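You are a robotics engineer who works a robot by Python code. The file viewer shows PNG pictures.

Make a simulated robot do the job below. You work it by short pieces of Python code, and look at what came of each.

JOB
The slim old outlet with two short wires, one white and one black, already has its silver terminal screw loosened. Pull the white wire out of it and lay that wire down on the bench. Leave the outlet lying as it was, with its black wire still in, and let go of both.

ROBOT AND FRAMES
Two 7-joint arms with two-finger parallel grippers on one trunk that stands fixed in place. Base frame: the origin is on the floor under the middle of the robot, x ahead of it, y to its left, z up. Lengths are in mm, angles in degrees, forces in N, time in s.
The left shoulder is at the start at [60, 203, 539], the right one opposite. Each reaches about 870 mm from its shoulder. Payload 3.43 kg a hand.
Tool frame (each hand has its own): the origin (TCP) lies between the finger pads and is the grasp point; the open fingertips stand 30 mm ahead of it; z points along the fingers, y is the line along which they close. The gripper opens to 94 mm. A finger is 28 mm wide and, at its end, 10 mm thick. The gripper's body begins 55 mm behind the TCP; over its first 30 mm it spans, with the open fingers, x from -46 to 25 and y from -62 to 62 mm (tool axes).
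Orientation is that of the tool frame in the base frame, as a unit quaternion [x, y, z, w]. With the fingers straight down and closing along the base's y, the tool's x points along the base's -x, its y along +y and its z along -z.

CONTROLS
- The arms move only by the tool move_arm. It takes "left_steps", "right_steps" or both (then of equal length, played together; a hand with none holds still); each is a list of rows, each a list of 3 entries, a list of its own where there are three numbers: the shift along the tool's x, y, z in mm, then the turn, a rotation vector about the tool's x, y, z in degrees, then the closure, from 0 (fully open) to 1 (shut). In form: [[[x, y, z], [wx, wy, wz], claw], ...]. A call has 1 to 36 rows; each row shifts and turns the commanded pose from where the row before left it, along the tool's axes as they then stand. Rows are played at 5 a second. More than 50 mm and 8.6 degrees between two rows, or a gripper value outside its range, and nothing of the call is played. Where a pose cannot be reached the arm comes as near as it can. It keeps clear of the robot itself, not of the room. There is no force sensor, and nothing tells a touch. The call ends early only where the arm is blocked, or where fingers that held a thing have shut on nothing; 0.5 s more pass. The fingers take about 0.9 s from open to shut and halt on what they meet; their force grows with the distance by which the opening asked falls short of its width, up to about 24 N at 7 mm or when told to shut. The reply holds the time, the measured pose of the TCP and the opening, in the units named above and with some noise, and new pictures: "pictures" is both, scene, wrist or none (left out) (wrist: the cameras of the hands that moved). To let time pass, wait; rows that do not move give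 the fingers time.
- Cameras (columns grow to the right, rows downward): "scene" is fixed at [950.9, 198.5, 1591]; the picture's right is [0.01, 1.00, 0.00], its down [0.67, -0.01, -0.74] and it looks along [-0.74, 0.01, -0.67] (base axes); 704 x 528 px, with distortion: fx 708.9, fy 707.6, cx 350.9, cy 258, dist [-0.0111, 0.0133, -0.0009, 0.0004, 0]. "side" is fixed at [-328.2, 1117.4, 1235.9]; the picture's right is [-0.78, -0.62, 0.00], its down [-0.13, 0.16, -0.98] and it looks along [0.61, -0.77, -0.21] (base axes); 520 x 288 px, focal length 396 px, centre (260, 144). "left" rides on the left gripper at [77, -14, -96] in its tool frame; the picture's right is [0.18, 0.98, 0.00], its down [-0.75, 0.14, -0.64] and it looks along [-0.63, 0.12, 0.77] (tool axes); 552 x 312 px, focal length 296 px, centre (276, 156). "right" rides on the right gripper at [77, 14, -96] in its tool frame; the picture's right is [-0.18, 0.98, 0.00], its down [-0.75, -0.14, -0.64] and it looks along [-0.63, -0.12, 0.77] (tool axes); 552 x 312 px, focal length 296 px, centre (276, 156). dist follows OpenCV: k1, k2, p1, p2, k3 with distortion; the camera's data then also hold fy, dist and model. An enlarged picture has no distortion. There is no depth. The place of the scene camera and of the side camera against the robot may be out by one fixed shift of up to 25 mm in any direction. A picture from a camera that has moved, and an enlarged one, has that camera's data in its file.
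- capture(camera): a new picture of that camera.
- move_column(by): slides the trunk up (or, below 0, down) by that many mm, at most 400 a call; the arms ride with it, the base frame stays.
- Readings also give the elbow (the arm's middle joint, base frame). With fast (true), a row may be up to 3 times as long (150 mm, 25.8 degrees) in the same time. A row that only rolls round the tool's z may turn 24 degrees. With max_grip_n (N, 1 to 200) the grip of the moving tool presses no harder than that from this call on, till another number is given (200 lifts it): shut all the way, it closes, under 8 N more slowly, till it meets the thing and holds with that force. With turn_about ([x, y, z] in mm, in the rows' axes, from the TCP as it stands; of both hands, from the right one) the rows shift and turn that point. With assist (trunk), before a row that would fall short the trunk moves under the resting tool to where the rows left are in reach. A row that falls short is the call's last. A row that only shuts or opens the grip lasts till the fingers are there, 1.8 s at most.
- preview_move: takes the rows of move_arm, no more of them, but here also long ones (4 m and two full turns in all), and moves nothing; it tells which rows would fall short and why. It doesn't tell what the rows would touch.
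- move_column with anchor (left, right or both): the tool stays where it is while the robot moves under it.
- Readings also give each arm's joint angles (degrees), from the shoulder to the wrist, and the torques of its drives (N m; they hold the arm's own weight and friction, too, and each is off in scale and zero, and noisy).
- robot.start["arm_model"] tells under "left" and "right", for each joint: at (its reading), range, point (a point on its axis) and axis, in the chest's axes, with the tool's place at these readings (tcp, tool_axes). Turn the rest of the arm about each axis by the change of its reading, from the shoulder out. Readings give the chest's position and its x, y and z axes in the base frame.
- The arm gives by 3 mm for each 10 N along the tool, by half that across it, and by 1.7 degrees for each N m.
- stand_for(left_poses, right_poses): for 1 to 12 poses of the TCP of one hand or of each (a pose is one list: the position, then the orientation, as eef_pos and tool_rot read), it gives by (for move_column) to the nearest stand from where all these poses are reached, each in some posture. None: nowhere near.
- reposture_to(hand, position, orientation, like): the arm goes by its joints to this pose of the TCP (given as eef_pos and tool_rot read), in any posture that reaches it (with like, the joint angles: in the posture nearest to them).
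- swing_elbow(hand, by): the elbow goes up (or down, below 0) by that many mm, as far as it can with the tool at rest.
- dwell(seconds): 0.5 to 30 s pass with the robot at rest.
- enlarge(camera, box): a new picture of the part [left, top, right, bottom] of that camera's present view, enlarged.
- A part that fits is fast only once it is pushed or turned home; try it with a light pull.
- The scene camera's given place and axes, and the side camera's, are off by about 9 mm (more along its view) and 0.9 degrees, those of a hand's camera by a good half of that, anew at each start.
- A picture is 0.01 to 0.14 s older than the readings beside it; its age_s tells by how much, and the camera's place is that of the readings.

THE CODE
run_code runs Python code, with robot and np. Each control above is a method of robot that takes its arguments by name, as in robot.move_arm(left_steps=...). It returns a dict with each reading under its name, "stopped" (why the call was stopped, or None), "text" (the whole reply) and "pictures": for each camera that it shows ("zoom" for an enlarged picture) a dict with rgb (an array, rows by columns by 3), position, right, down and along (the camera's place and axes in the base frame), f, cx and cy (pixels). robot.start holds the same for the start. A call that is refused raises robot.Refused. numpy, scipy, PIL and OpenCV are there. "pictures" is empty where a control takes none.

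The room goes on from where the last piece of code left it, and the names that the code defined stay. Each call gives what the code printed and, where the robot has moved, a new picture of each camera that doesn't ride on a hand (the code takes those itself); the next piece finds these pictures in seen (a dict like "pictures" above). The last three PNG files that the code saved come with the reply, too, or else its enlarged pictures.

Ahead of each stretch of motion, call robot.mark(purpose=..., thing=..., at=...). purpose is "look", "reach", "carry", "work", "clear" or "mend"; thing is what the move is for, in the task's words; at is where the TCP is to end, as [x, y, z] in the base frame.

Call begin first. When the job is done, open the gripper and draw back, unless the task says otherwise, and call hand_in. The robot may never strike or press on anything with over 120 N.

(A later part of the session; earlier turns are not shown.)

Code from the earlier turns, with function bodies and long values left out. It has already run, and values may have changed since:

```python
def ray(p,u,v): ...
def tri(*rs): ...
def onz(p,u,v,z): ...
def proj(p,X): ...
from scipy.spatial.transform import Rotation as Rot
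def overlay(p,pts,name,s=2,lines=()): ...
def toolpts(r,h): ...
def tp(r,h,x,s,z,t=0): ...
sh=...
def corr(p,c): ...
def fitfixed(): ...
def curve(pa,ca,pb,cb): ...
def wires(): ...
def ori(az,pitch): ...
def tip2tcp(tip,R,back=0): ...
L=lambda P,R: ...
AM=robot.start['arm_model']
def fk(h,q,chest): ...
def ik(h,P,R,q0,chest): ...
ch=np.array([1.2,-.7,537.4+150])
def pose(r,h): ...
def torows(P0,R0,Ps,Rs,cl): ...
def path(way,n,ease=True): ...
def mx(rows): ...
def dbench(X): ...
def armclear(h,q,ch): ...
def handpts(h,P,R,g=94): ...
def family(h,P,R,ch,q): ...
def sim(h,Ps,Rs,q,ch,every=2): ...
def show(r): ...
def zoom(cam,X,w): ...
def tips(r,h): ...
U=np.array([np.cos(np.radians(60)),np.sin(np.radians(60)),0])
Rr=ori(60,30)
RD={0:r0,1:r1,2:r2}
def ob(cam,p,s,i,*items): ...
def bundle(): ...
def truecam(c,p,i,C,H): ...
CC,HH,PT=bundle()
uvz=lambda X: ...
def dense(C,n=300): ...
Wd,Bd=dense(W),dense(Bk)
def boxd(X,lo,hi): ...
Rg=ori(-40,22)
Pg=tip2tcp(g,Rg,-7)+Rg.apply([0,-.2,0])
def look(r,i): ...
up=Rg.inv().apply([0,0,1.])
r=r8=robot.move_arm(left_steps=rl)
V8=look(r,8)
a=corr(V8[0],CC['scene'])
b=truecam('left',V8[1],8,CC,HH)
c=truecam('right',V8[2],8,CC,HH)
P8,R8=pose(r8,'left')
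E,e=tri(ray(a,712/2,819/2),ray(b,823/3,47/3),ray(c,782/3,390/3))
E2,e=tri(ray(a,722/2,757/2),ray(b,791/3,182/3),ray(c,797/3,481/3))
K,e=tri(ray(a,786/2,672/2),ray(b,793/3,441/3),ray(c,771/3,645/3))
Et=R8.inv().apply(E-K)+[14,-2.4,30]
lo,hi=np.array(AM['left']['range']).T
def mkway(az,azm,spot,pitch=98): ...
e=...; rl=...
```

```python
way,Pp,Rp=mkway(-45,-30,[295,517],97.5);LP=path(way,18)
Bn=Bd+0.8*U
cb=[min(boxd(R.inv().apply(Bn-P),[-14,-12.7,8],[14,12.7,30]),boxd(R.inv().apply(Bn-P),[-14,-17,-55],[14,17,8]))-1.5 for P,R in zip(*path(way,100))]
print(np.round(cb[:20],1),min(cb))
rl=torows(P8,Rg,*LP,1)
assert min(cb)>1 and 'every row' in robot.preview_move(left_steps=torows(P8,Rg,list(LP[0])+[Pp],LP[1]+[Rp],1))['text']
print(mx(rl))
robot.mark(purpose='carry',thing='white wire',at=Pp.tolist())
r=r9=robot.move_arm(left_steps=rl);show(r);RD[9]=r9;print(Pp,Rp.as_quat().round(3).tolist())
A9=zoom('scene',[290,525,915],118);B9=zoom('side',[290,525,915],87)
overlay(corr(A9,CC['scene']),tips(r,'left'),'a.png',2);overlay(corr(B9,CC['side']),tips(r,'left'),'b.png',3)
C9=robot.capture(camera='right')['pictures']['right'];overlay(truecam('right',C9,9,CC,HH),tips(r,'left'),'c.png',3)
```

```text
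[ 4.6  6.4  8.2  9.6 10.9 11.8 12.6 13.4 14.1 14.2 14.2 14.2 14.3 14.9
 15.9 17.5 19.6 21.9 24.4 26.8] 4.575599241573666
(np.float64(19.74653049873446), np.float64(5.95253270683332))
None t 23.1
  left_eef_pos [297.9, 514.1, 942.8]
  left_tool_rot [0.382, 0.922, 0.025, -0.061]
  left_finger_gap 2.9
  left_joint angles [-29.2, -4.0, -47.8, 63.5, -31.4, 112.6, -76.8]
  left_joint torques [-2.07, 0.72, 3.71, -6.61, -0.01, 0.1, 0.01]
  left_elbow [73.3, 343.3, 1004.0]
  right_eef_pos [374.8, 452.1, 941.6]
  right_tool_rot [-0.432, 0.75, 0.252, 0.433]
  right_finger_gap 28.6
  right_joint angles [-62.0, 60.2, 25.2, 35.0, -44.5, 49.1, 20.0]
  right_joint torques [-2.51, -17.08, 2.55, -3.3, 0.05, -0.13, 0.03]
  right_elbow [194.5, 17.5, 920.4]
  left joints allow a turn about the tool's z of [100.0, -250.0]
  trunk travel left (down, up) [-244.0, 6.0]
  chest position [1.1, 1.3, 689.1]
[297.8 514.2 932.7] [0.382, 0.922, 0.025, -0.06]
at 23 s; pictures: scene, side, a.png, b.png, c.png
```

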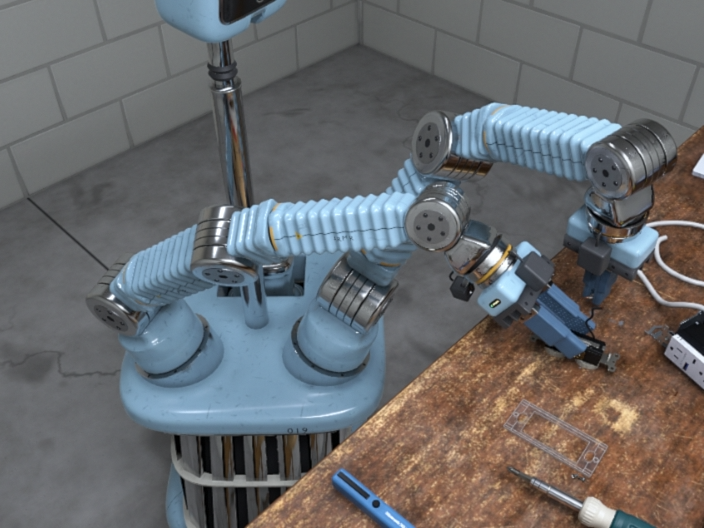

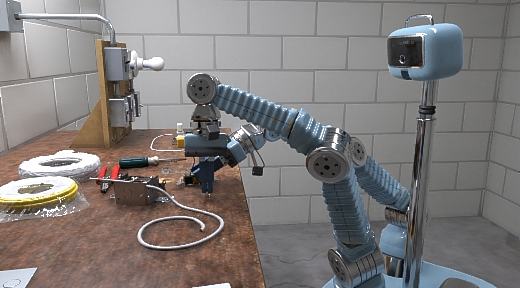

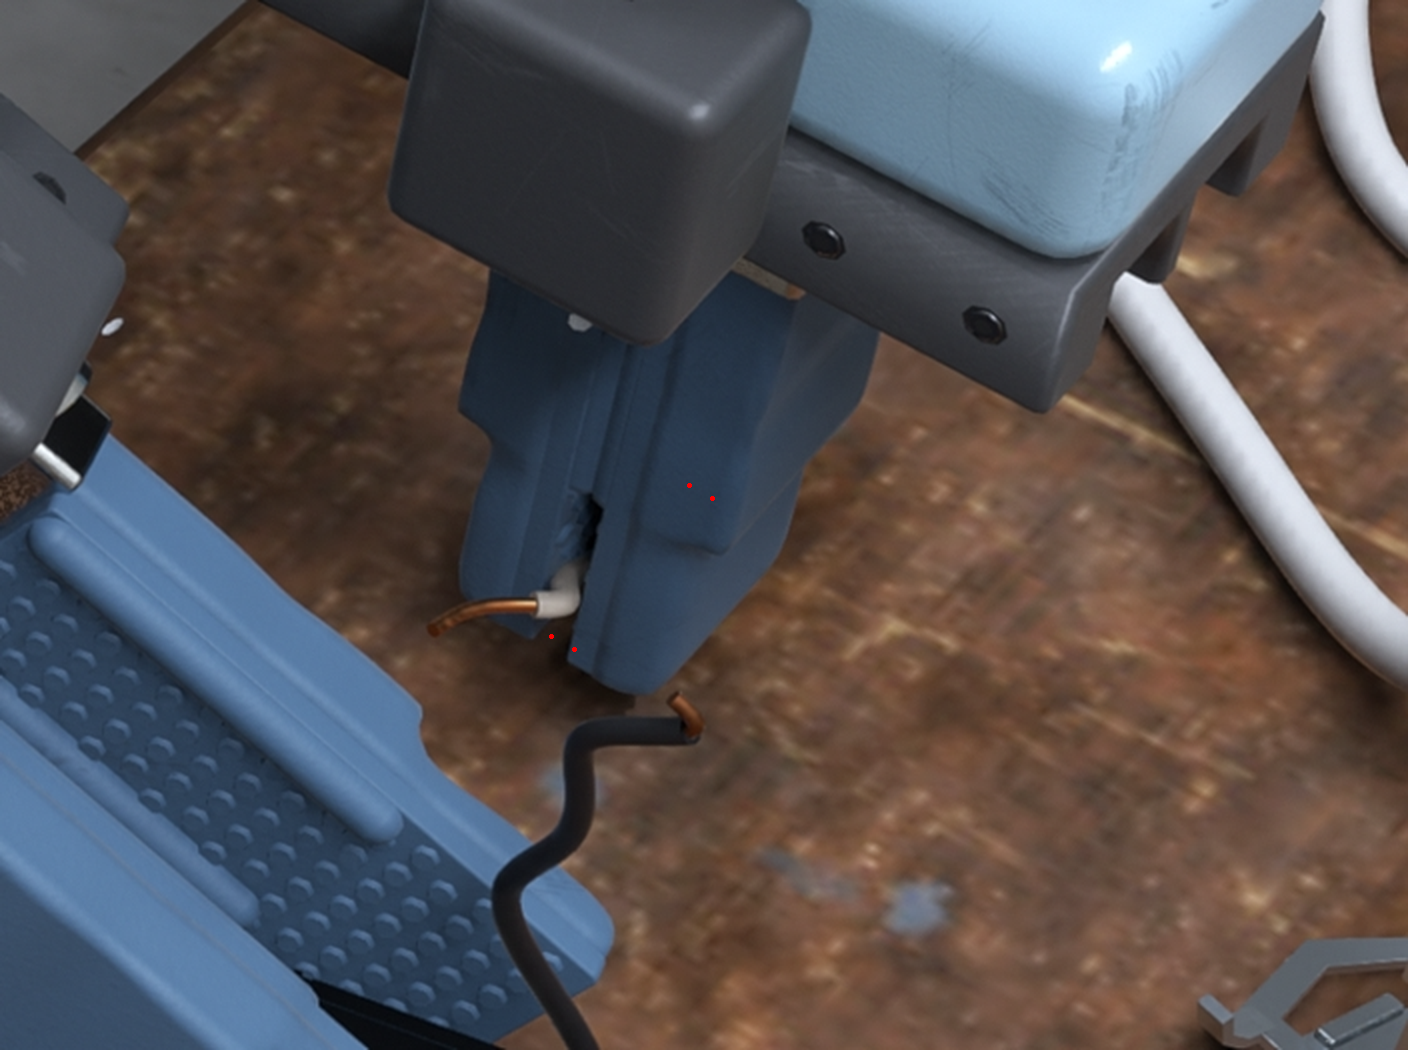

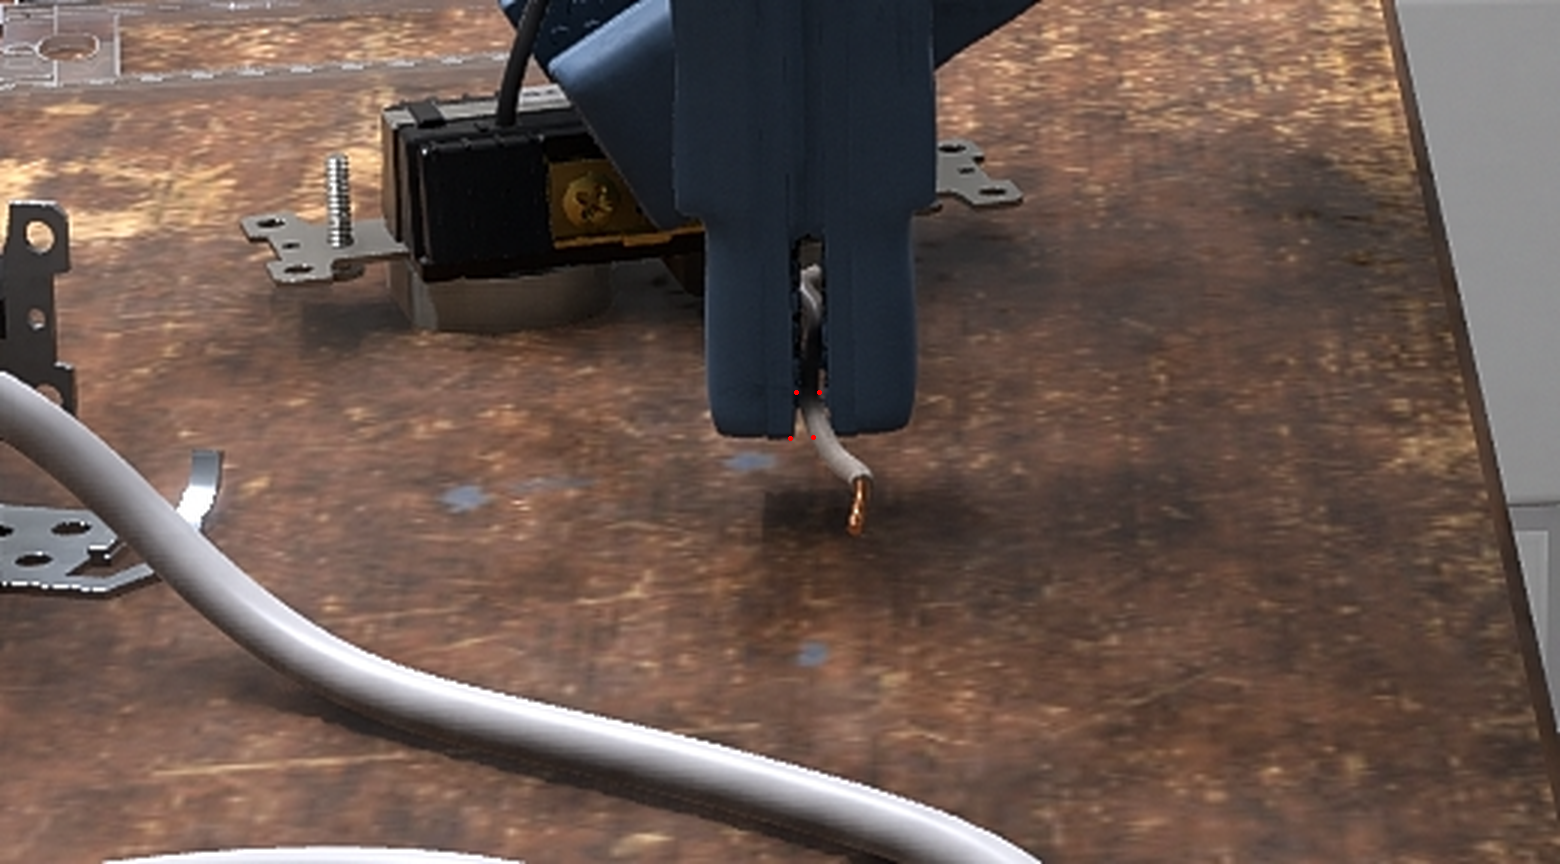

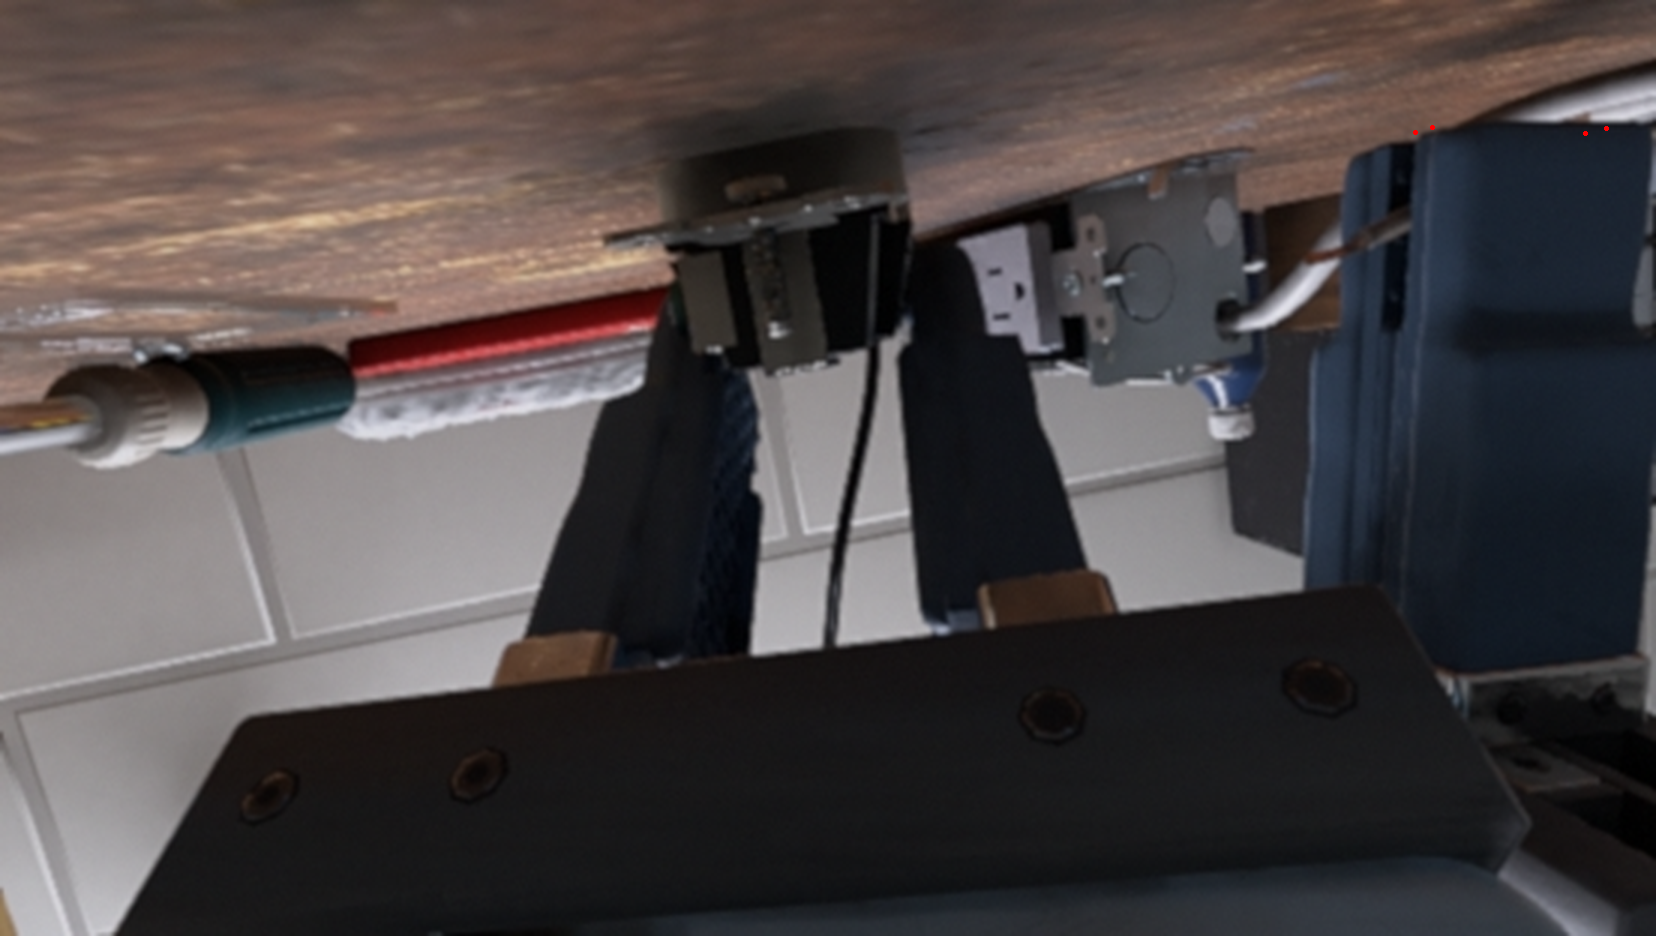

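```python
a=corr(A9,CC['scene']);b=corr(B9,CC['side'])
s1=tri(ray(a,916/2,906/2),ray(b,464/3,498/3));s2=tri(ray(a,566/2,790/2),ray(b,749/3,461/3));print(s1,s2)
P9,R9=pose(r9,'left');low=min(t[2] for t in tips(r9,'left'));print(low,P9+R9.apply(Et),proj(b,P9+R9.apply(Et))*3)
bz=(s1[0][2]+s2[0][2])/2;d=low-bz-0.6;print(d);assert 7<d<14
dn=Rp.inv().apply([0,0,-1.])
robot.mark(purpose='carry',thing='white wire',at=(P9-[0,0,d]).tolist())
r=r10=robot.move_arm(left_steps=[[(dn*d*f).tolist(),[0,0,0],1] for f in(.3,.35,.23,.12)]);show(r)
A10=zoom('scene',[290,525,915],118);B10=zoom('side',[290,525,915],87)
overlay(A10,[],'a.png',2);overlay(B10,[],'b.png',3)
overlay(robot.enlarge(camera='left',box=[170,0,382,120])['pictures']['zoom'],[],'c.png',2)
```

```text
(array([333.8, 540.8, 899.7]), [0.10800407224114936, 0.10800407224120157]) (array([316. , 507.4, 899.4]), [0.1301484017205944, 0.1301484017207773])
911.218413081769 [261.9 542.3 912.7] [842.7 530.4]
11.080719654327845
None t 24.2
  left_eef_pos [298.4, 513.3, 932.5]
  left_tool_rot [0.382, 0.922, 0.024, -0.06]
  left_finger_gap 2.9
  left_joint angles [-29.3, -5.3, -47.0, 66.4, -32.0, 111.0, -75.2]
  left_joint torques [-1.57, 0.42, 3.71, -6.28, -0.09, -0.02, 0.02]
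  left_elbow [67.8, 347.7, 1003.7]
  right_eef_pos [374.8, 452.1, 941.6]
  right_tool_rot [-0.432, 0.75, 0.252, 0.433]
  right_finger_gap 28.6
  right_joint angles [-62.0, 60.2, 25.2, 35.0, -44.5, 49.1, 20.0]
  right_joint torques [-2.58, -17.15, 2.62, -3.31, 0.03, -0.14, 0.03]
  right_elbow [194.5, 17.5, 920.4]
  left joints allow a turn about the tool's z of [100.0, -250.0]
  trunk travel left (down, up) [-244.0, 6.0]
  chest position [1.1, 1.3, 689.1]
at 24 s; pictures: scene, side, a.png, b.png, c.png
```

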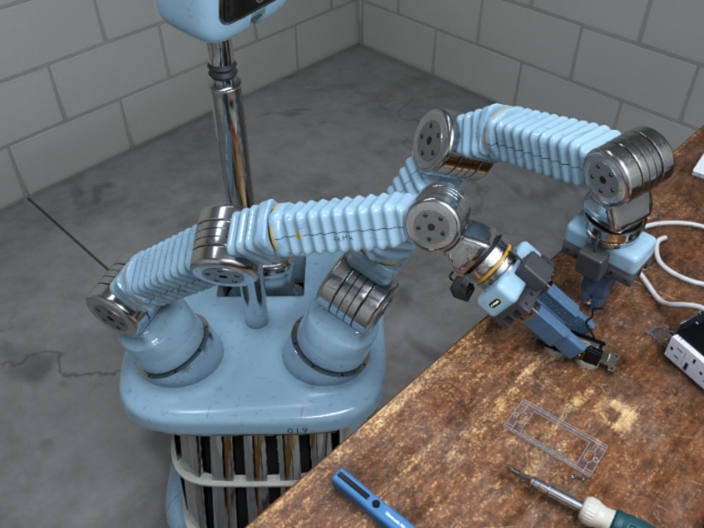

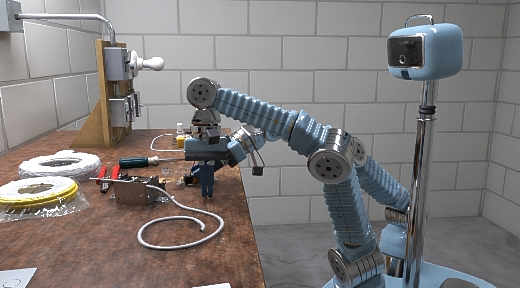

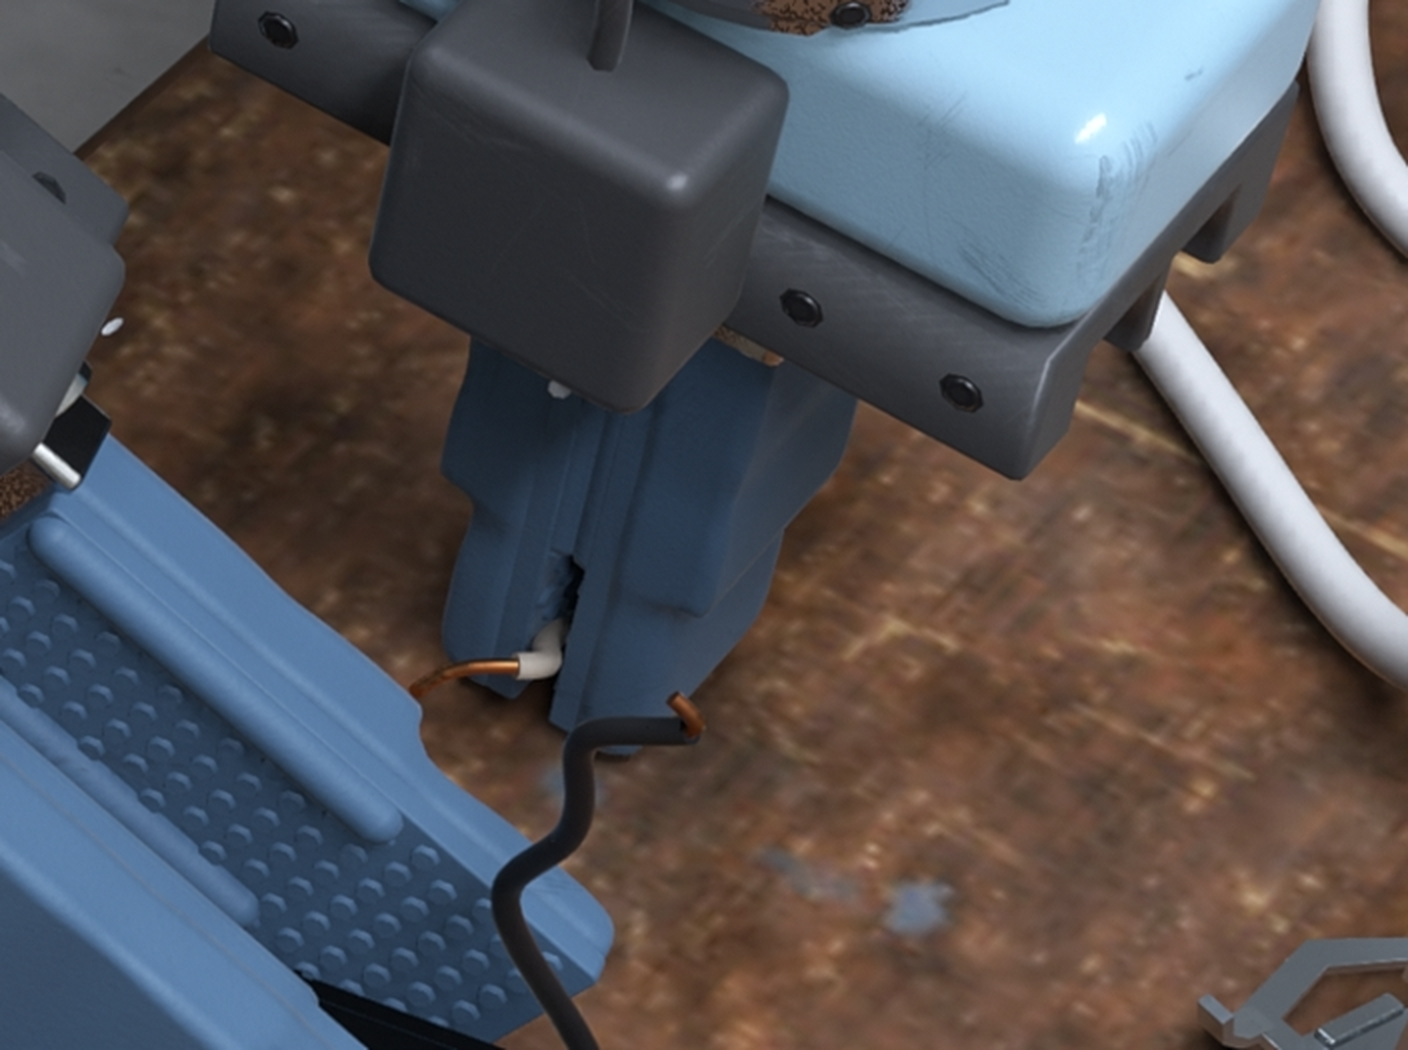

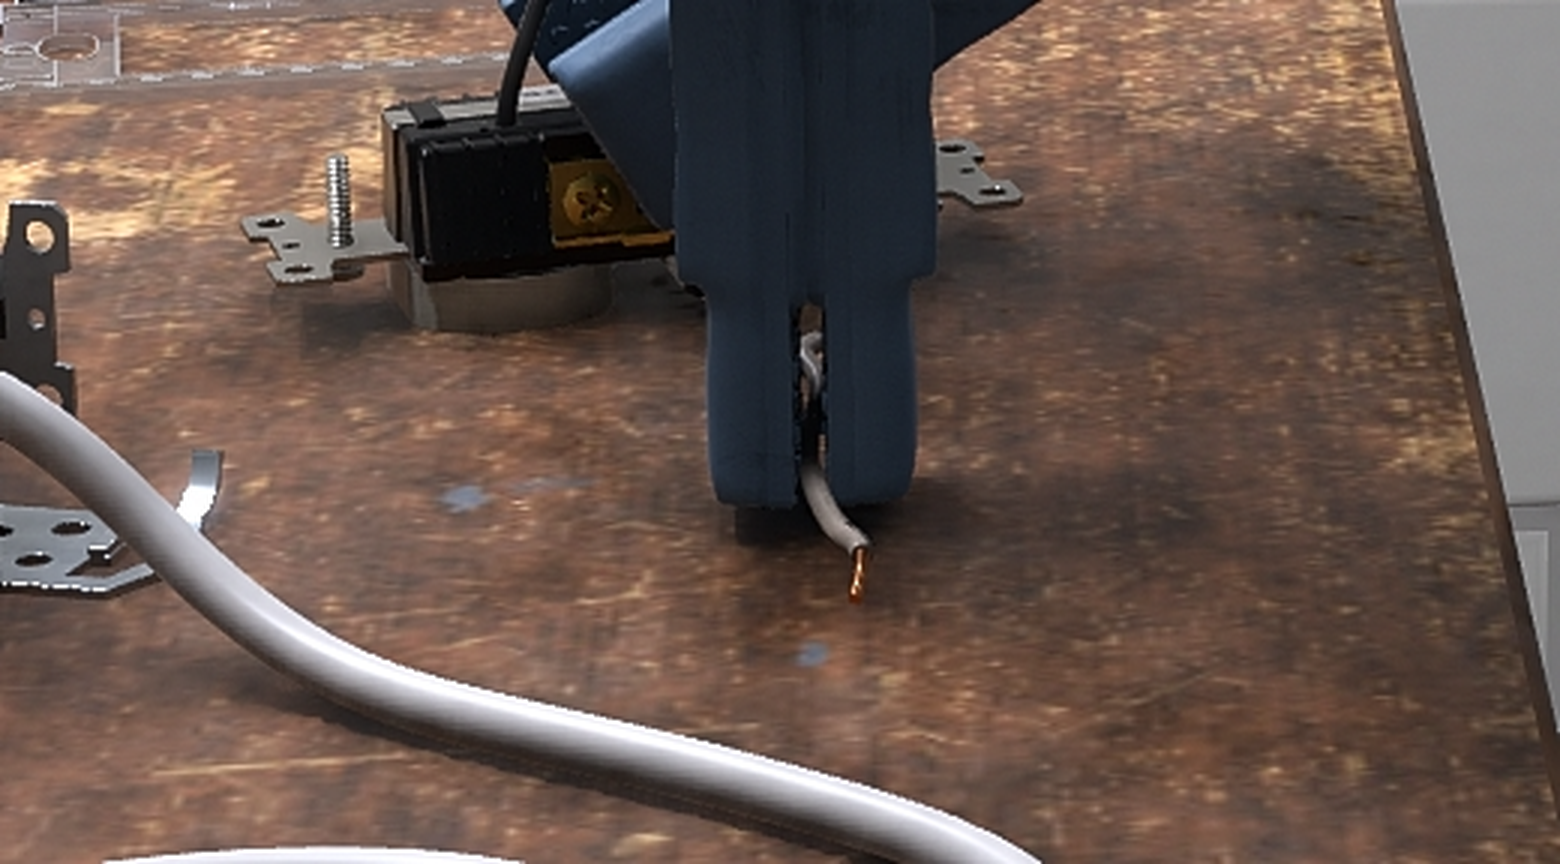

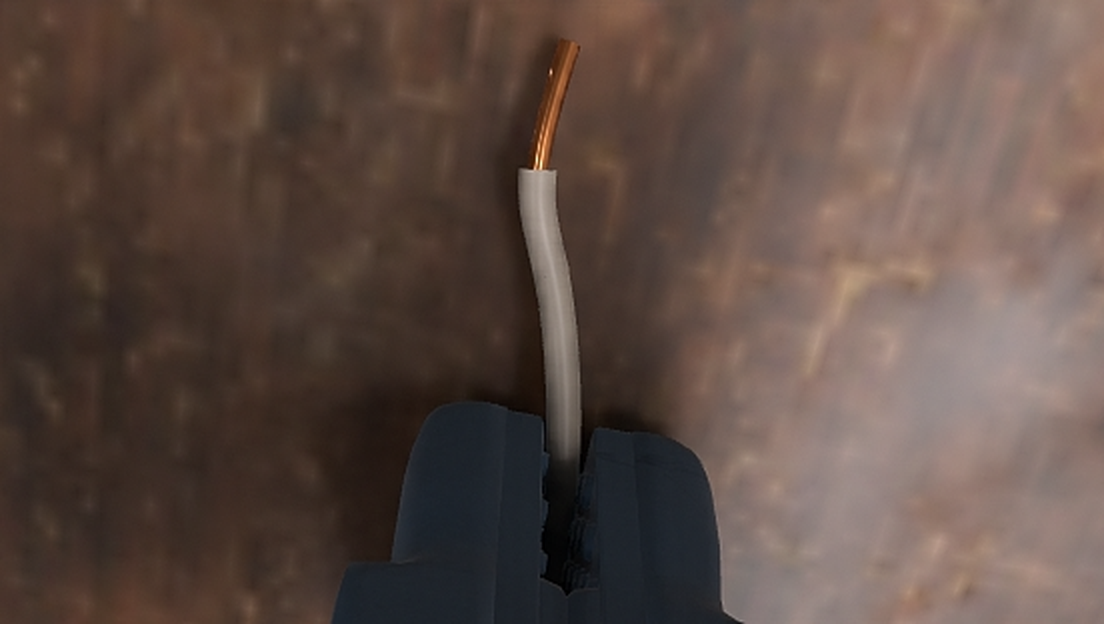

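```python
Z=[0,0,0]
robot.mark(purpose='clear',thing='white wire and old outlet',at=np.array(r10['left_eef_pos']).tolist())
rl=[[(dn*.6).tolist(),Z,1]]+[[Z,Z,1-g/94.2] for g in(6,14,28)]
rr=[[Z,Z,1-g/94.2] for g in(25,31,38,46)]
r=r11=robot.move_arm(left_steps=rl,right_steps=rr);show(r)
overlay(zoom('scene',[335,495,915],150),[],'a.png',2);overlay(zoom('side',[290,525,915],87),[],'b.png',3)
overlay(robot.enlarge(camera='left',box=[130,0,430,170])['pictures']['zoom'],[],'c.png',2)
```

```text
None t 25.7
  left_eef_pos [297.8, 513.9, 932.9]
  left_tool_rot [0.382, 0.922, 0.025, -0.058]
  left_finger_gap 28.1
  left_joint angles [-29.4, -5.8, -46.7, 66.8, -32.3, 110.8, -74.8]
  left_joint torques [-1.38, 0.88, 3.83, -6.46, -0.13, 0.05, 0.01]
  left_elbow [65.0, 344.3, 1003.9]
  right_eef_pos [374.0, 452.1, 938.6]
  right_tool_rot [-0.431, 0.752, 0.25, 0.432]
  right_finger_gap 45.5
  right_joint angles [-61.9, 60.2, 25.2, 34.9, -44.4, 49.3, 19.9]
  right_joint torques [-2.93, -20.32, 2.68, -4.95, -0.24, -1.04, 0.03]
  right_elbow [195.0, 18.5, 919.4]
  left joints allow a turn about the tool's z of [100.0, -250.0]
  right joints allow a turn about the tool's z of [160.0, -190.0]
  trunk travel left (down, up) [-244.0, 6.0]
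  chest position [1.3, 1.4, 689.1]
at 26 s; pictures: scene, side, a.png, b.png, c.png
```

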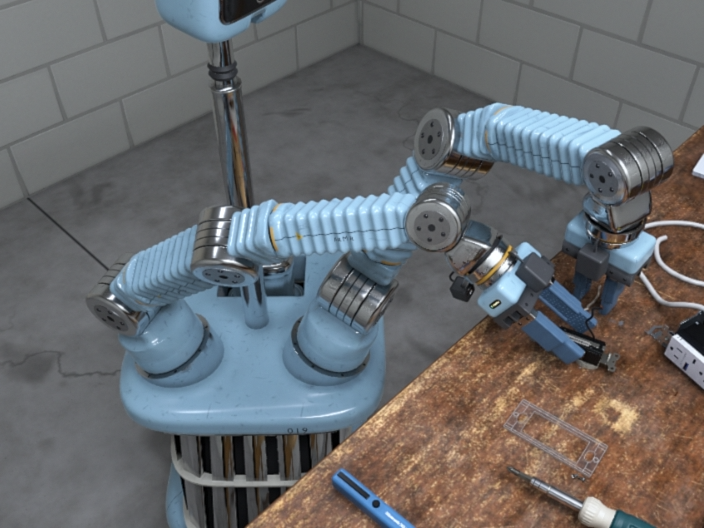

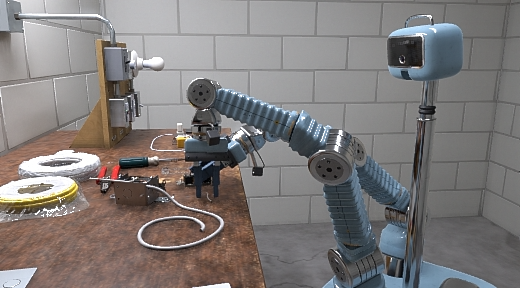

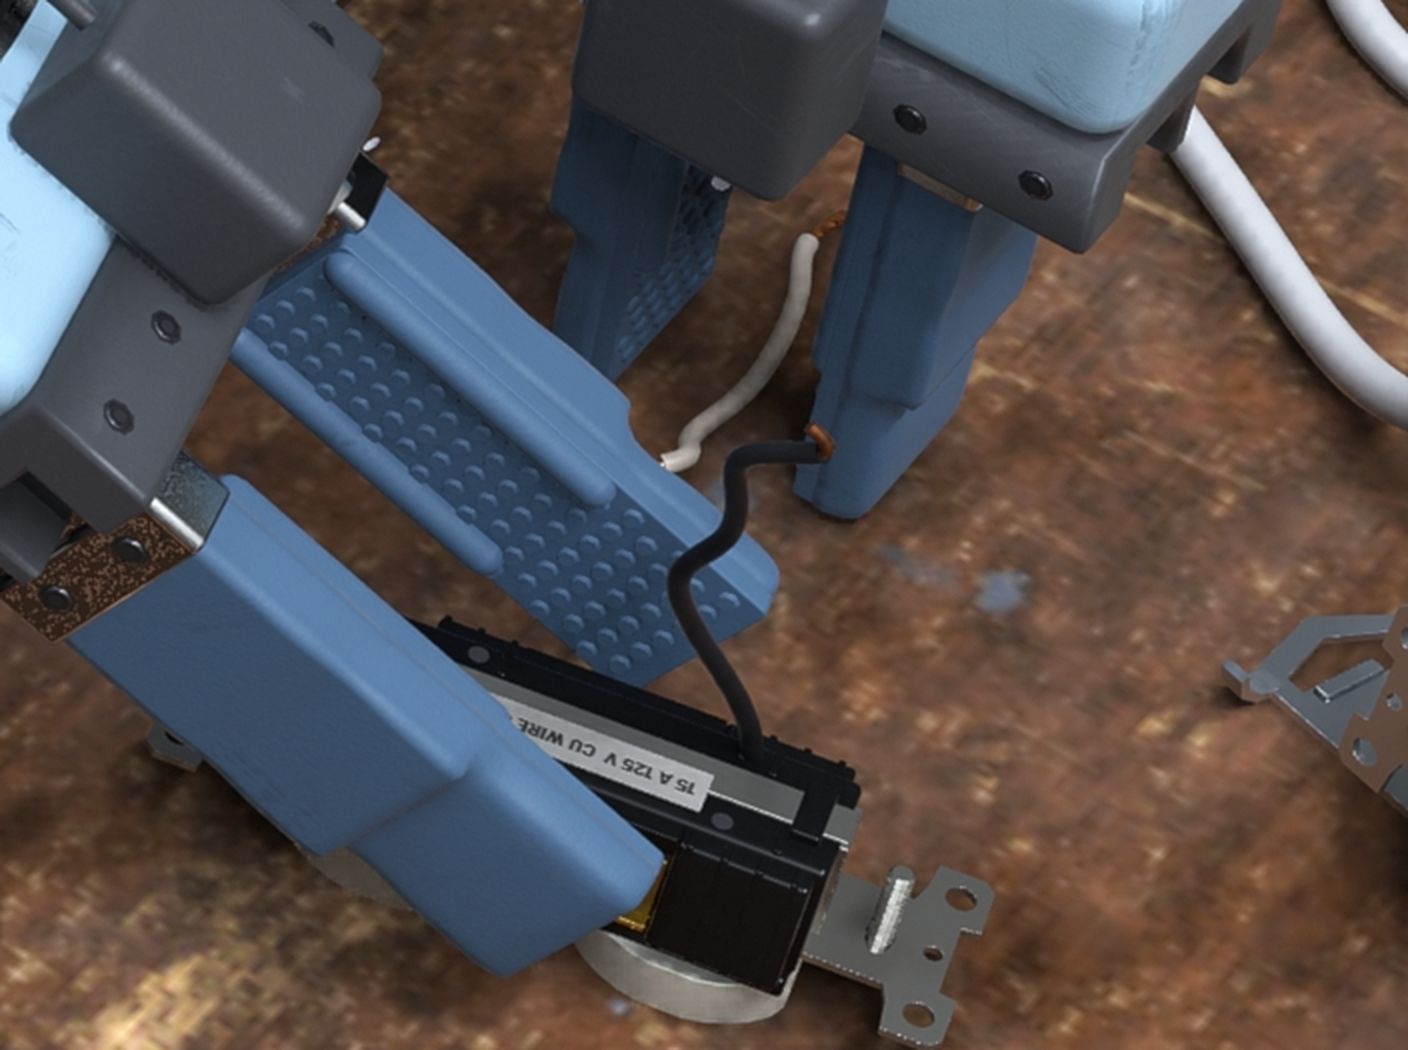

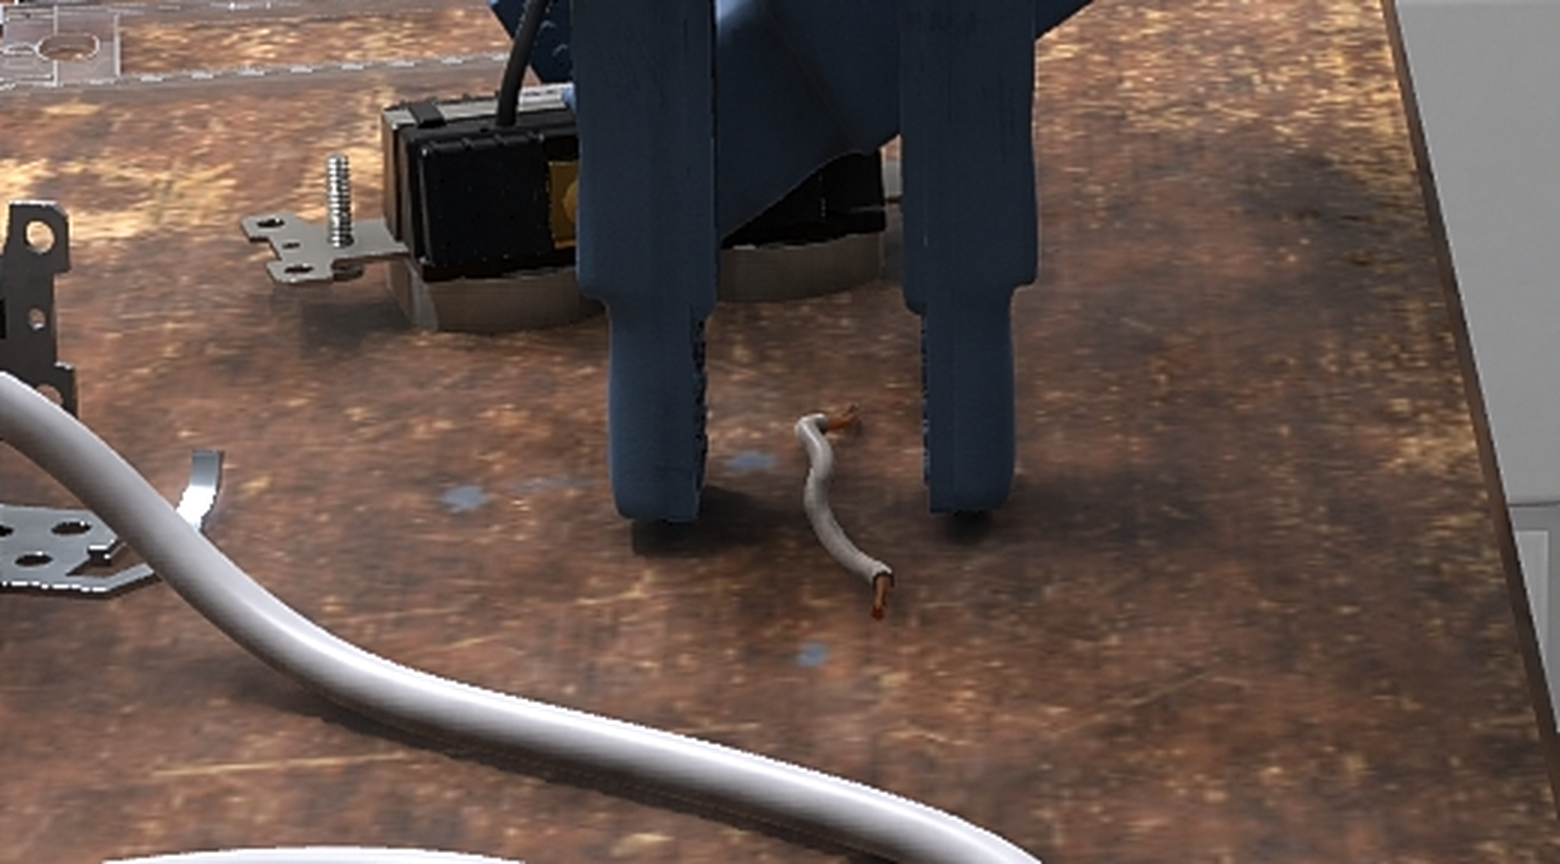

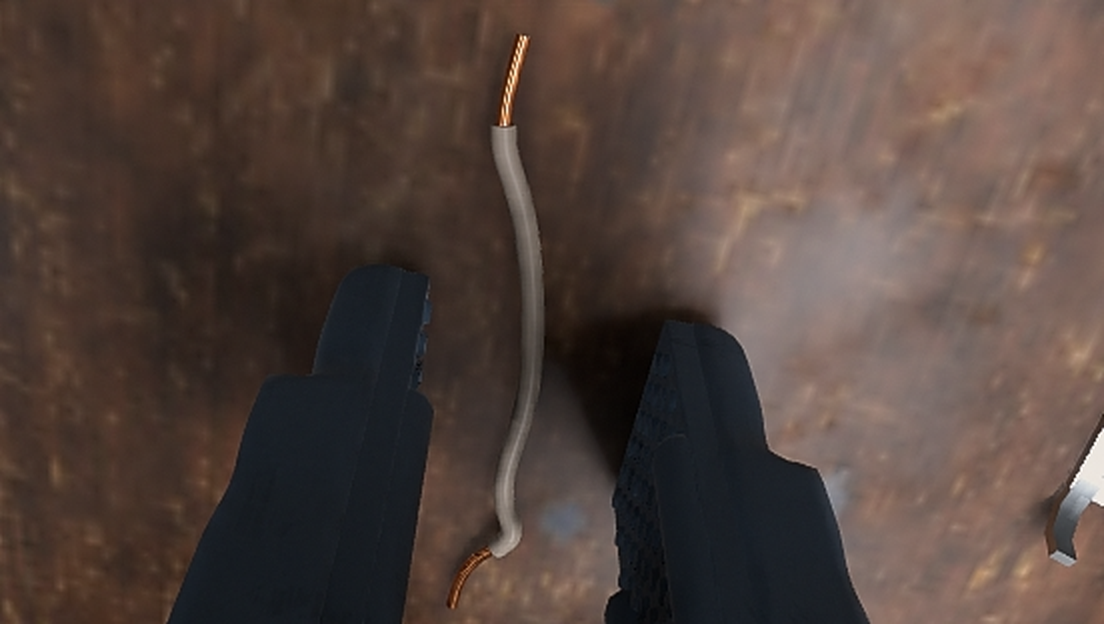

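```python
PL,_=pose(r11,'left');PR,_=pose(r11,'right')
out=np.array([.6,.8,0]);Re=Rot.from_rotvec(np.radians(14)*np.cross([0,0,-1],out))*ori(-45,86)
Pe=PL+[-65,-25,85]
LP=path([(PL,Rp),(PL+[-2,-1,14],Rp),(Pe,Re)],9)
Pre=PR-Rr.apply([0,0,135]);RP=path([(PR,Rr),(Pre,Rr)],9)
sim('left',*LP,np.array(r11['left_joint angles']),ch,1);sim('right',*RP,np.array(r11['right_joint angles']),ch,4)
rl=torows(PL,Rp,*LP,np.linspace(1-32/94.2,0,9));rr=torows(PR,Rr,*RP,np.linspace(1-50/94.2,0,9))
pv=robot.preview_move(left_steps=rl,right_steps=rr)['text'];print(pv);assert 'every row' in pv
robot.mark(purpose='clear',thing='white wire and old outlet',at=Pe.tolist())
r=r12=robot.move_arm(left_steps=rl,right_steps=rr);show(r)
F=zoom('scene',[345,495,915],170);overlay(corr(F,CC['scene']),[PT[k] for k in sh if k[0]!='w'],'a.png',2)
overlay(robot.enlarge(camera='side',box=[60,100,300,230])['pictures']['zoom'],[],'b.png',2)
```

```text
0 [297.  513.5 940.4] [-28.8  -4.1 -48.   64.2 -31.2 111.9 -76.9] 0.0 [  73.   342.4 1003.6] arm 196 hand 9
1 [294.9 512.5 950.6] [-29.   -3.9 -47.7  62.  -31.3 113.2 -77.4] 0.0 [  73.9  341.8 1003.8] arm 201 hand 19
2 [290.7 510.7 962.5] [-29.9  -5.6 -45.7  60.8 -32.7 114.  -76.4] 0.0 [  66.1  345.  1002.6] arm 206 hand 29
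3 [283.8 507.9 975.2] [-30.8  -7.8 -42.6  60.  -34.6 114.9 -74.9] 0.0 [  55.5  349.5 1000.6] arm 211 hand 40
4 [274.5 504.3 987.7] [-25.   -9.6 -34.7  59.8 -35.1 115.  -74.4] 0.0 [  43.5  348.6 1000.6] arm 220 hand 50
5 [263.2 500.1 998.8] [-20.5 -11.8 -28.2  60.1 -35.5 115.  -73.8] 0.0 [  29.7  347.5 1000. ] arm 230 hand 60
6 [ 251.3  495.7 1007.7] [-17.9 -14.2 -23.5  60.9 -36.  115.  -73. ] 0.0 [ 15.3 346.9 998.5] arm 239 hand 67
7 [ 240.5  491.7 1014.1] [-16.4 -16.3 -20.2  61.8 -36.5 115.  -72.2] 0.0 [  2.5 346.6 996.6] arm 247 hand 73
8 [ 232.8  488.9 1017.9] [-15.7 -17.8 -18.3  62.5 -36.8 115.  -71.6] 0.0 [ -6.3 346.5 994.8] arm 252 hand 78
0 [370.2 445.5 943. ] [-61.7  59.   25.1  36.8 -44.5  48.9  20.4] 0.0 [194.2  10.  924.5] arm 165 hand 16
4 [340.6 394.2 977.2] [-59.5  45.8  24.9  53.7 -44.2  47.2  26. ] 0.0 [183.1 -52.3 973.5] arm 225 hand 50
8 [ 315.5  350.9 1006.1] [-58.4  37.   25.9  61.9 -42.8  48.4  27.6] 0.0 [168.5 -96.4 998.3] arm 278 hand 79
every row is in reach
None t 28.7
  left_eef_pos [233.8, 489.6, 1016.5]
  left_tool_rot [0.382, 0.916, 0.107, 0.061]
  left_finger_gap 93.9
  left_joint angles [-17.7, -18.4, -18.2, 63.2, -38.0, 115.2, -70.1]
  left_joint torques [-0.2, 1.83, 4.15, -4.54, -0.02, -0.26, -0.01]
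  left_elbow [-8.6, 352.7, 993.7]
  right_eef_pos [314.4, 351.4, 1006.5]
  right_tool_rot [-0.431, 0.75, 0.251, 0.434]
  right_finger_gap 94.0
  right_joint angles [-58.8, 36.2, 25.2, 62.8, -42.7, 47.9, 28.3]
  right_joint torques [-2.3, -14.0, 3.16, -5.86, -0.24, -0.9, 0.01]
  right_elbow [166.5, -100.2, 1000.4]
  left joints allow a turn about the tool's z of [100.0, -260.0]
  right joints allow a turn about the tool's z of [180.0, -210.0]
  trunk travel left (down, up) [-244.0, 6.0]
  chest position [0.9, 1.0, 688.6]
at 29 s; pictures: scene, side, a.png, b.png
```

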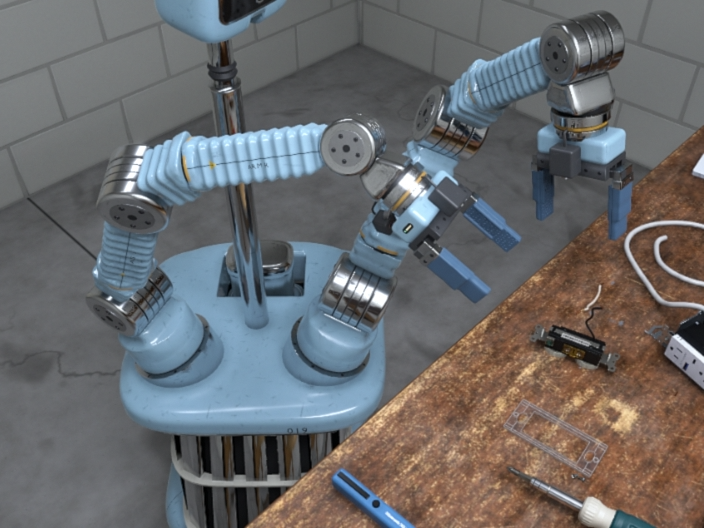

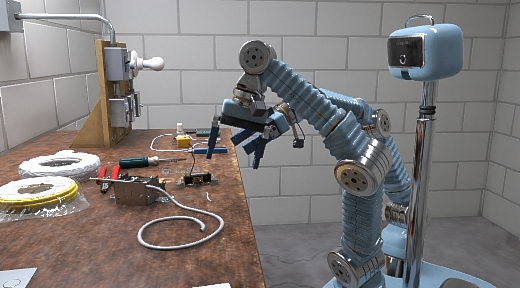

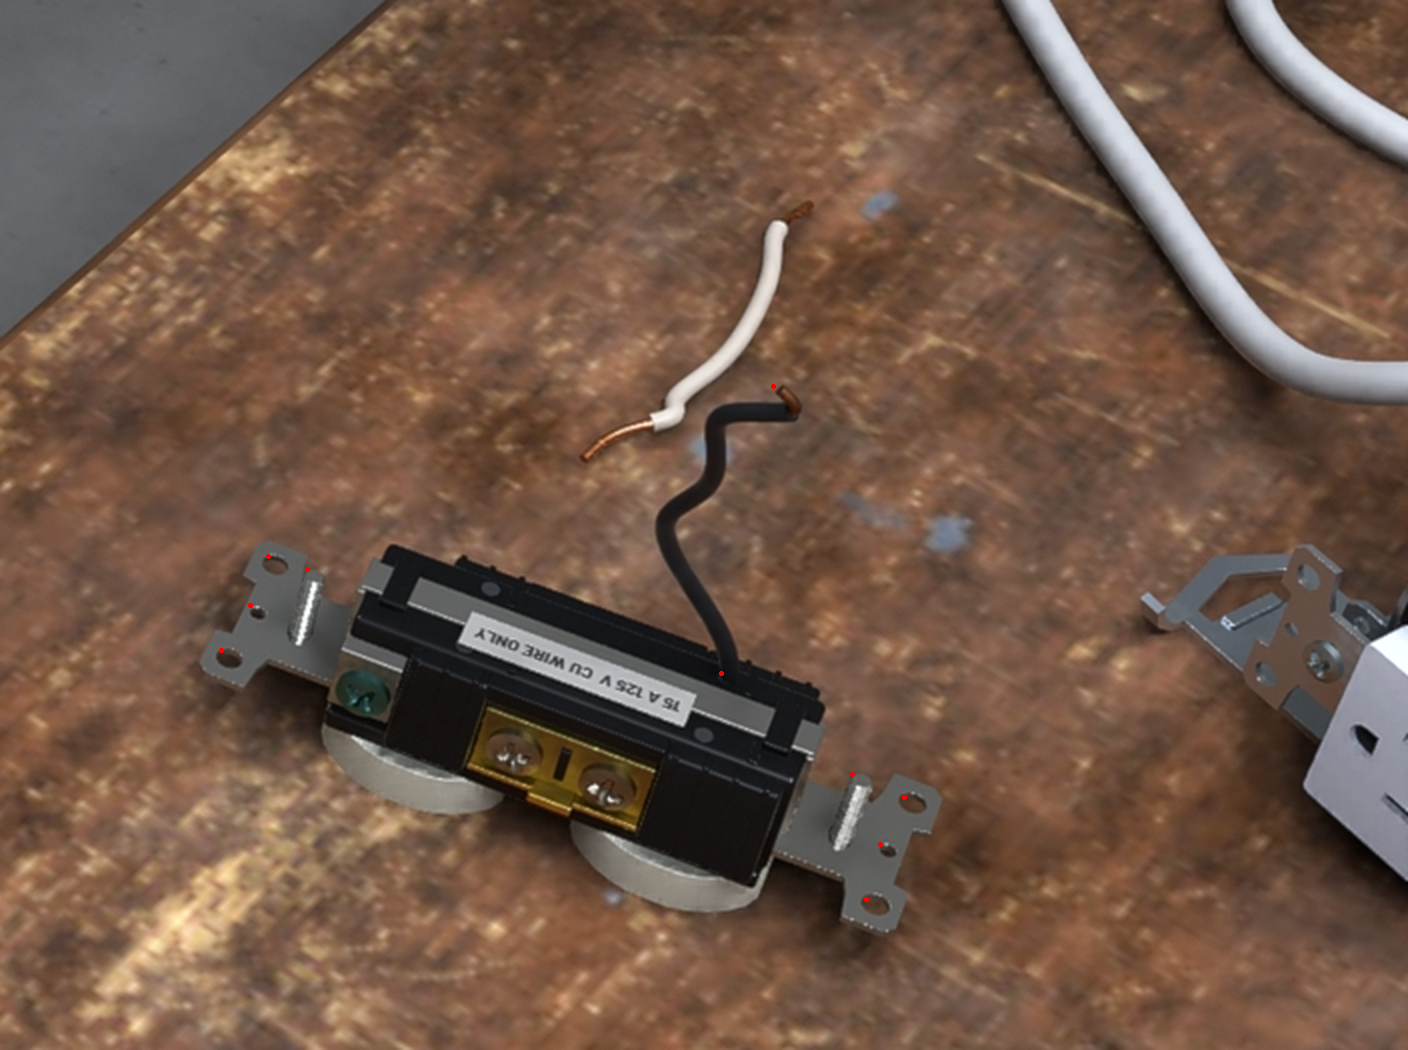

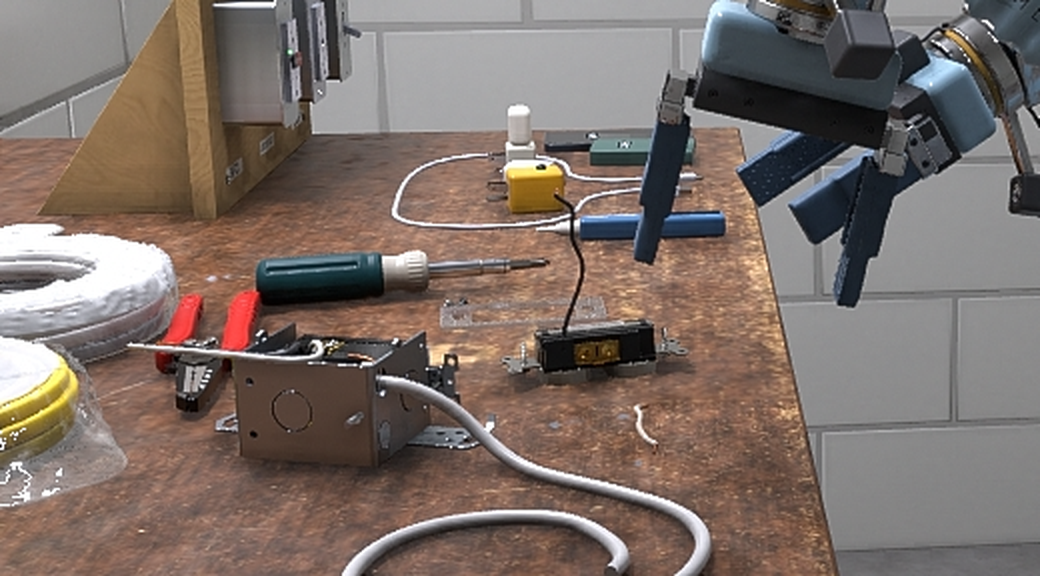

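Request:
hand_in()

```text
Handed in.
```

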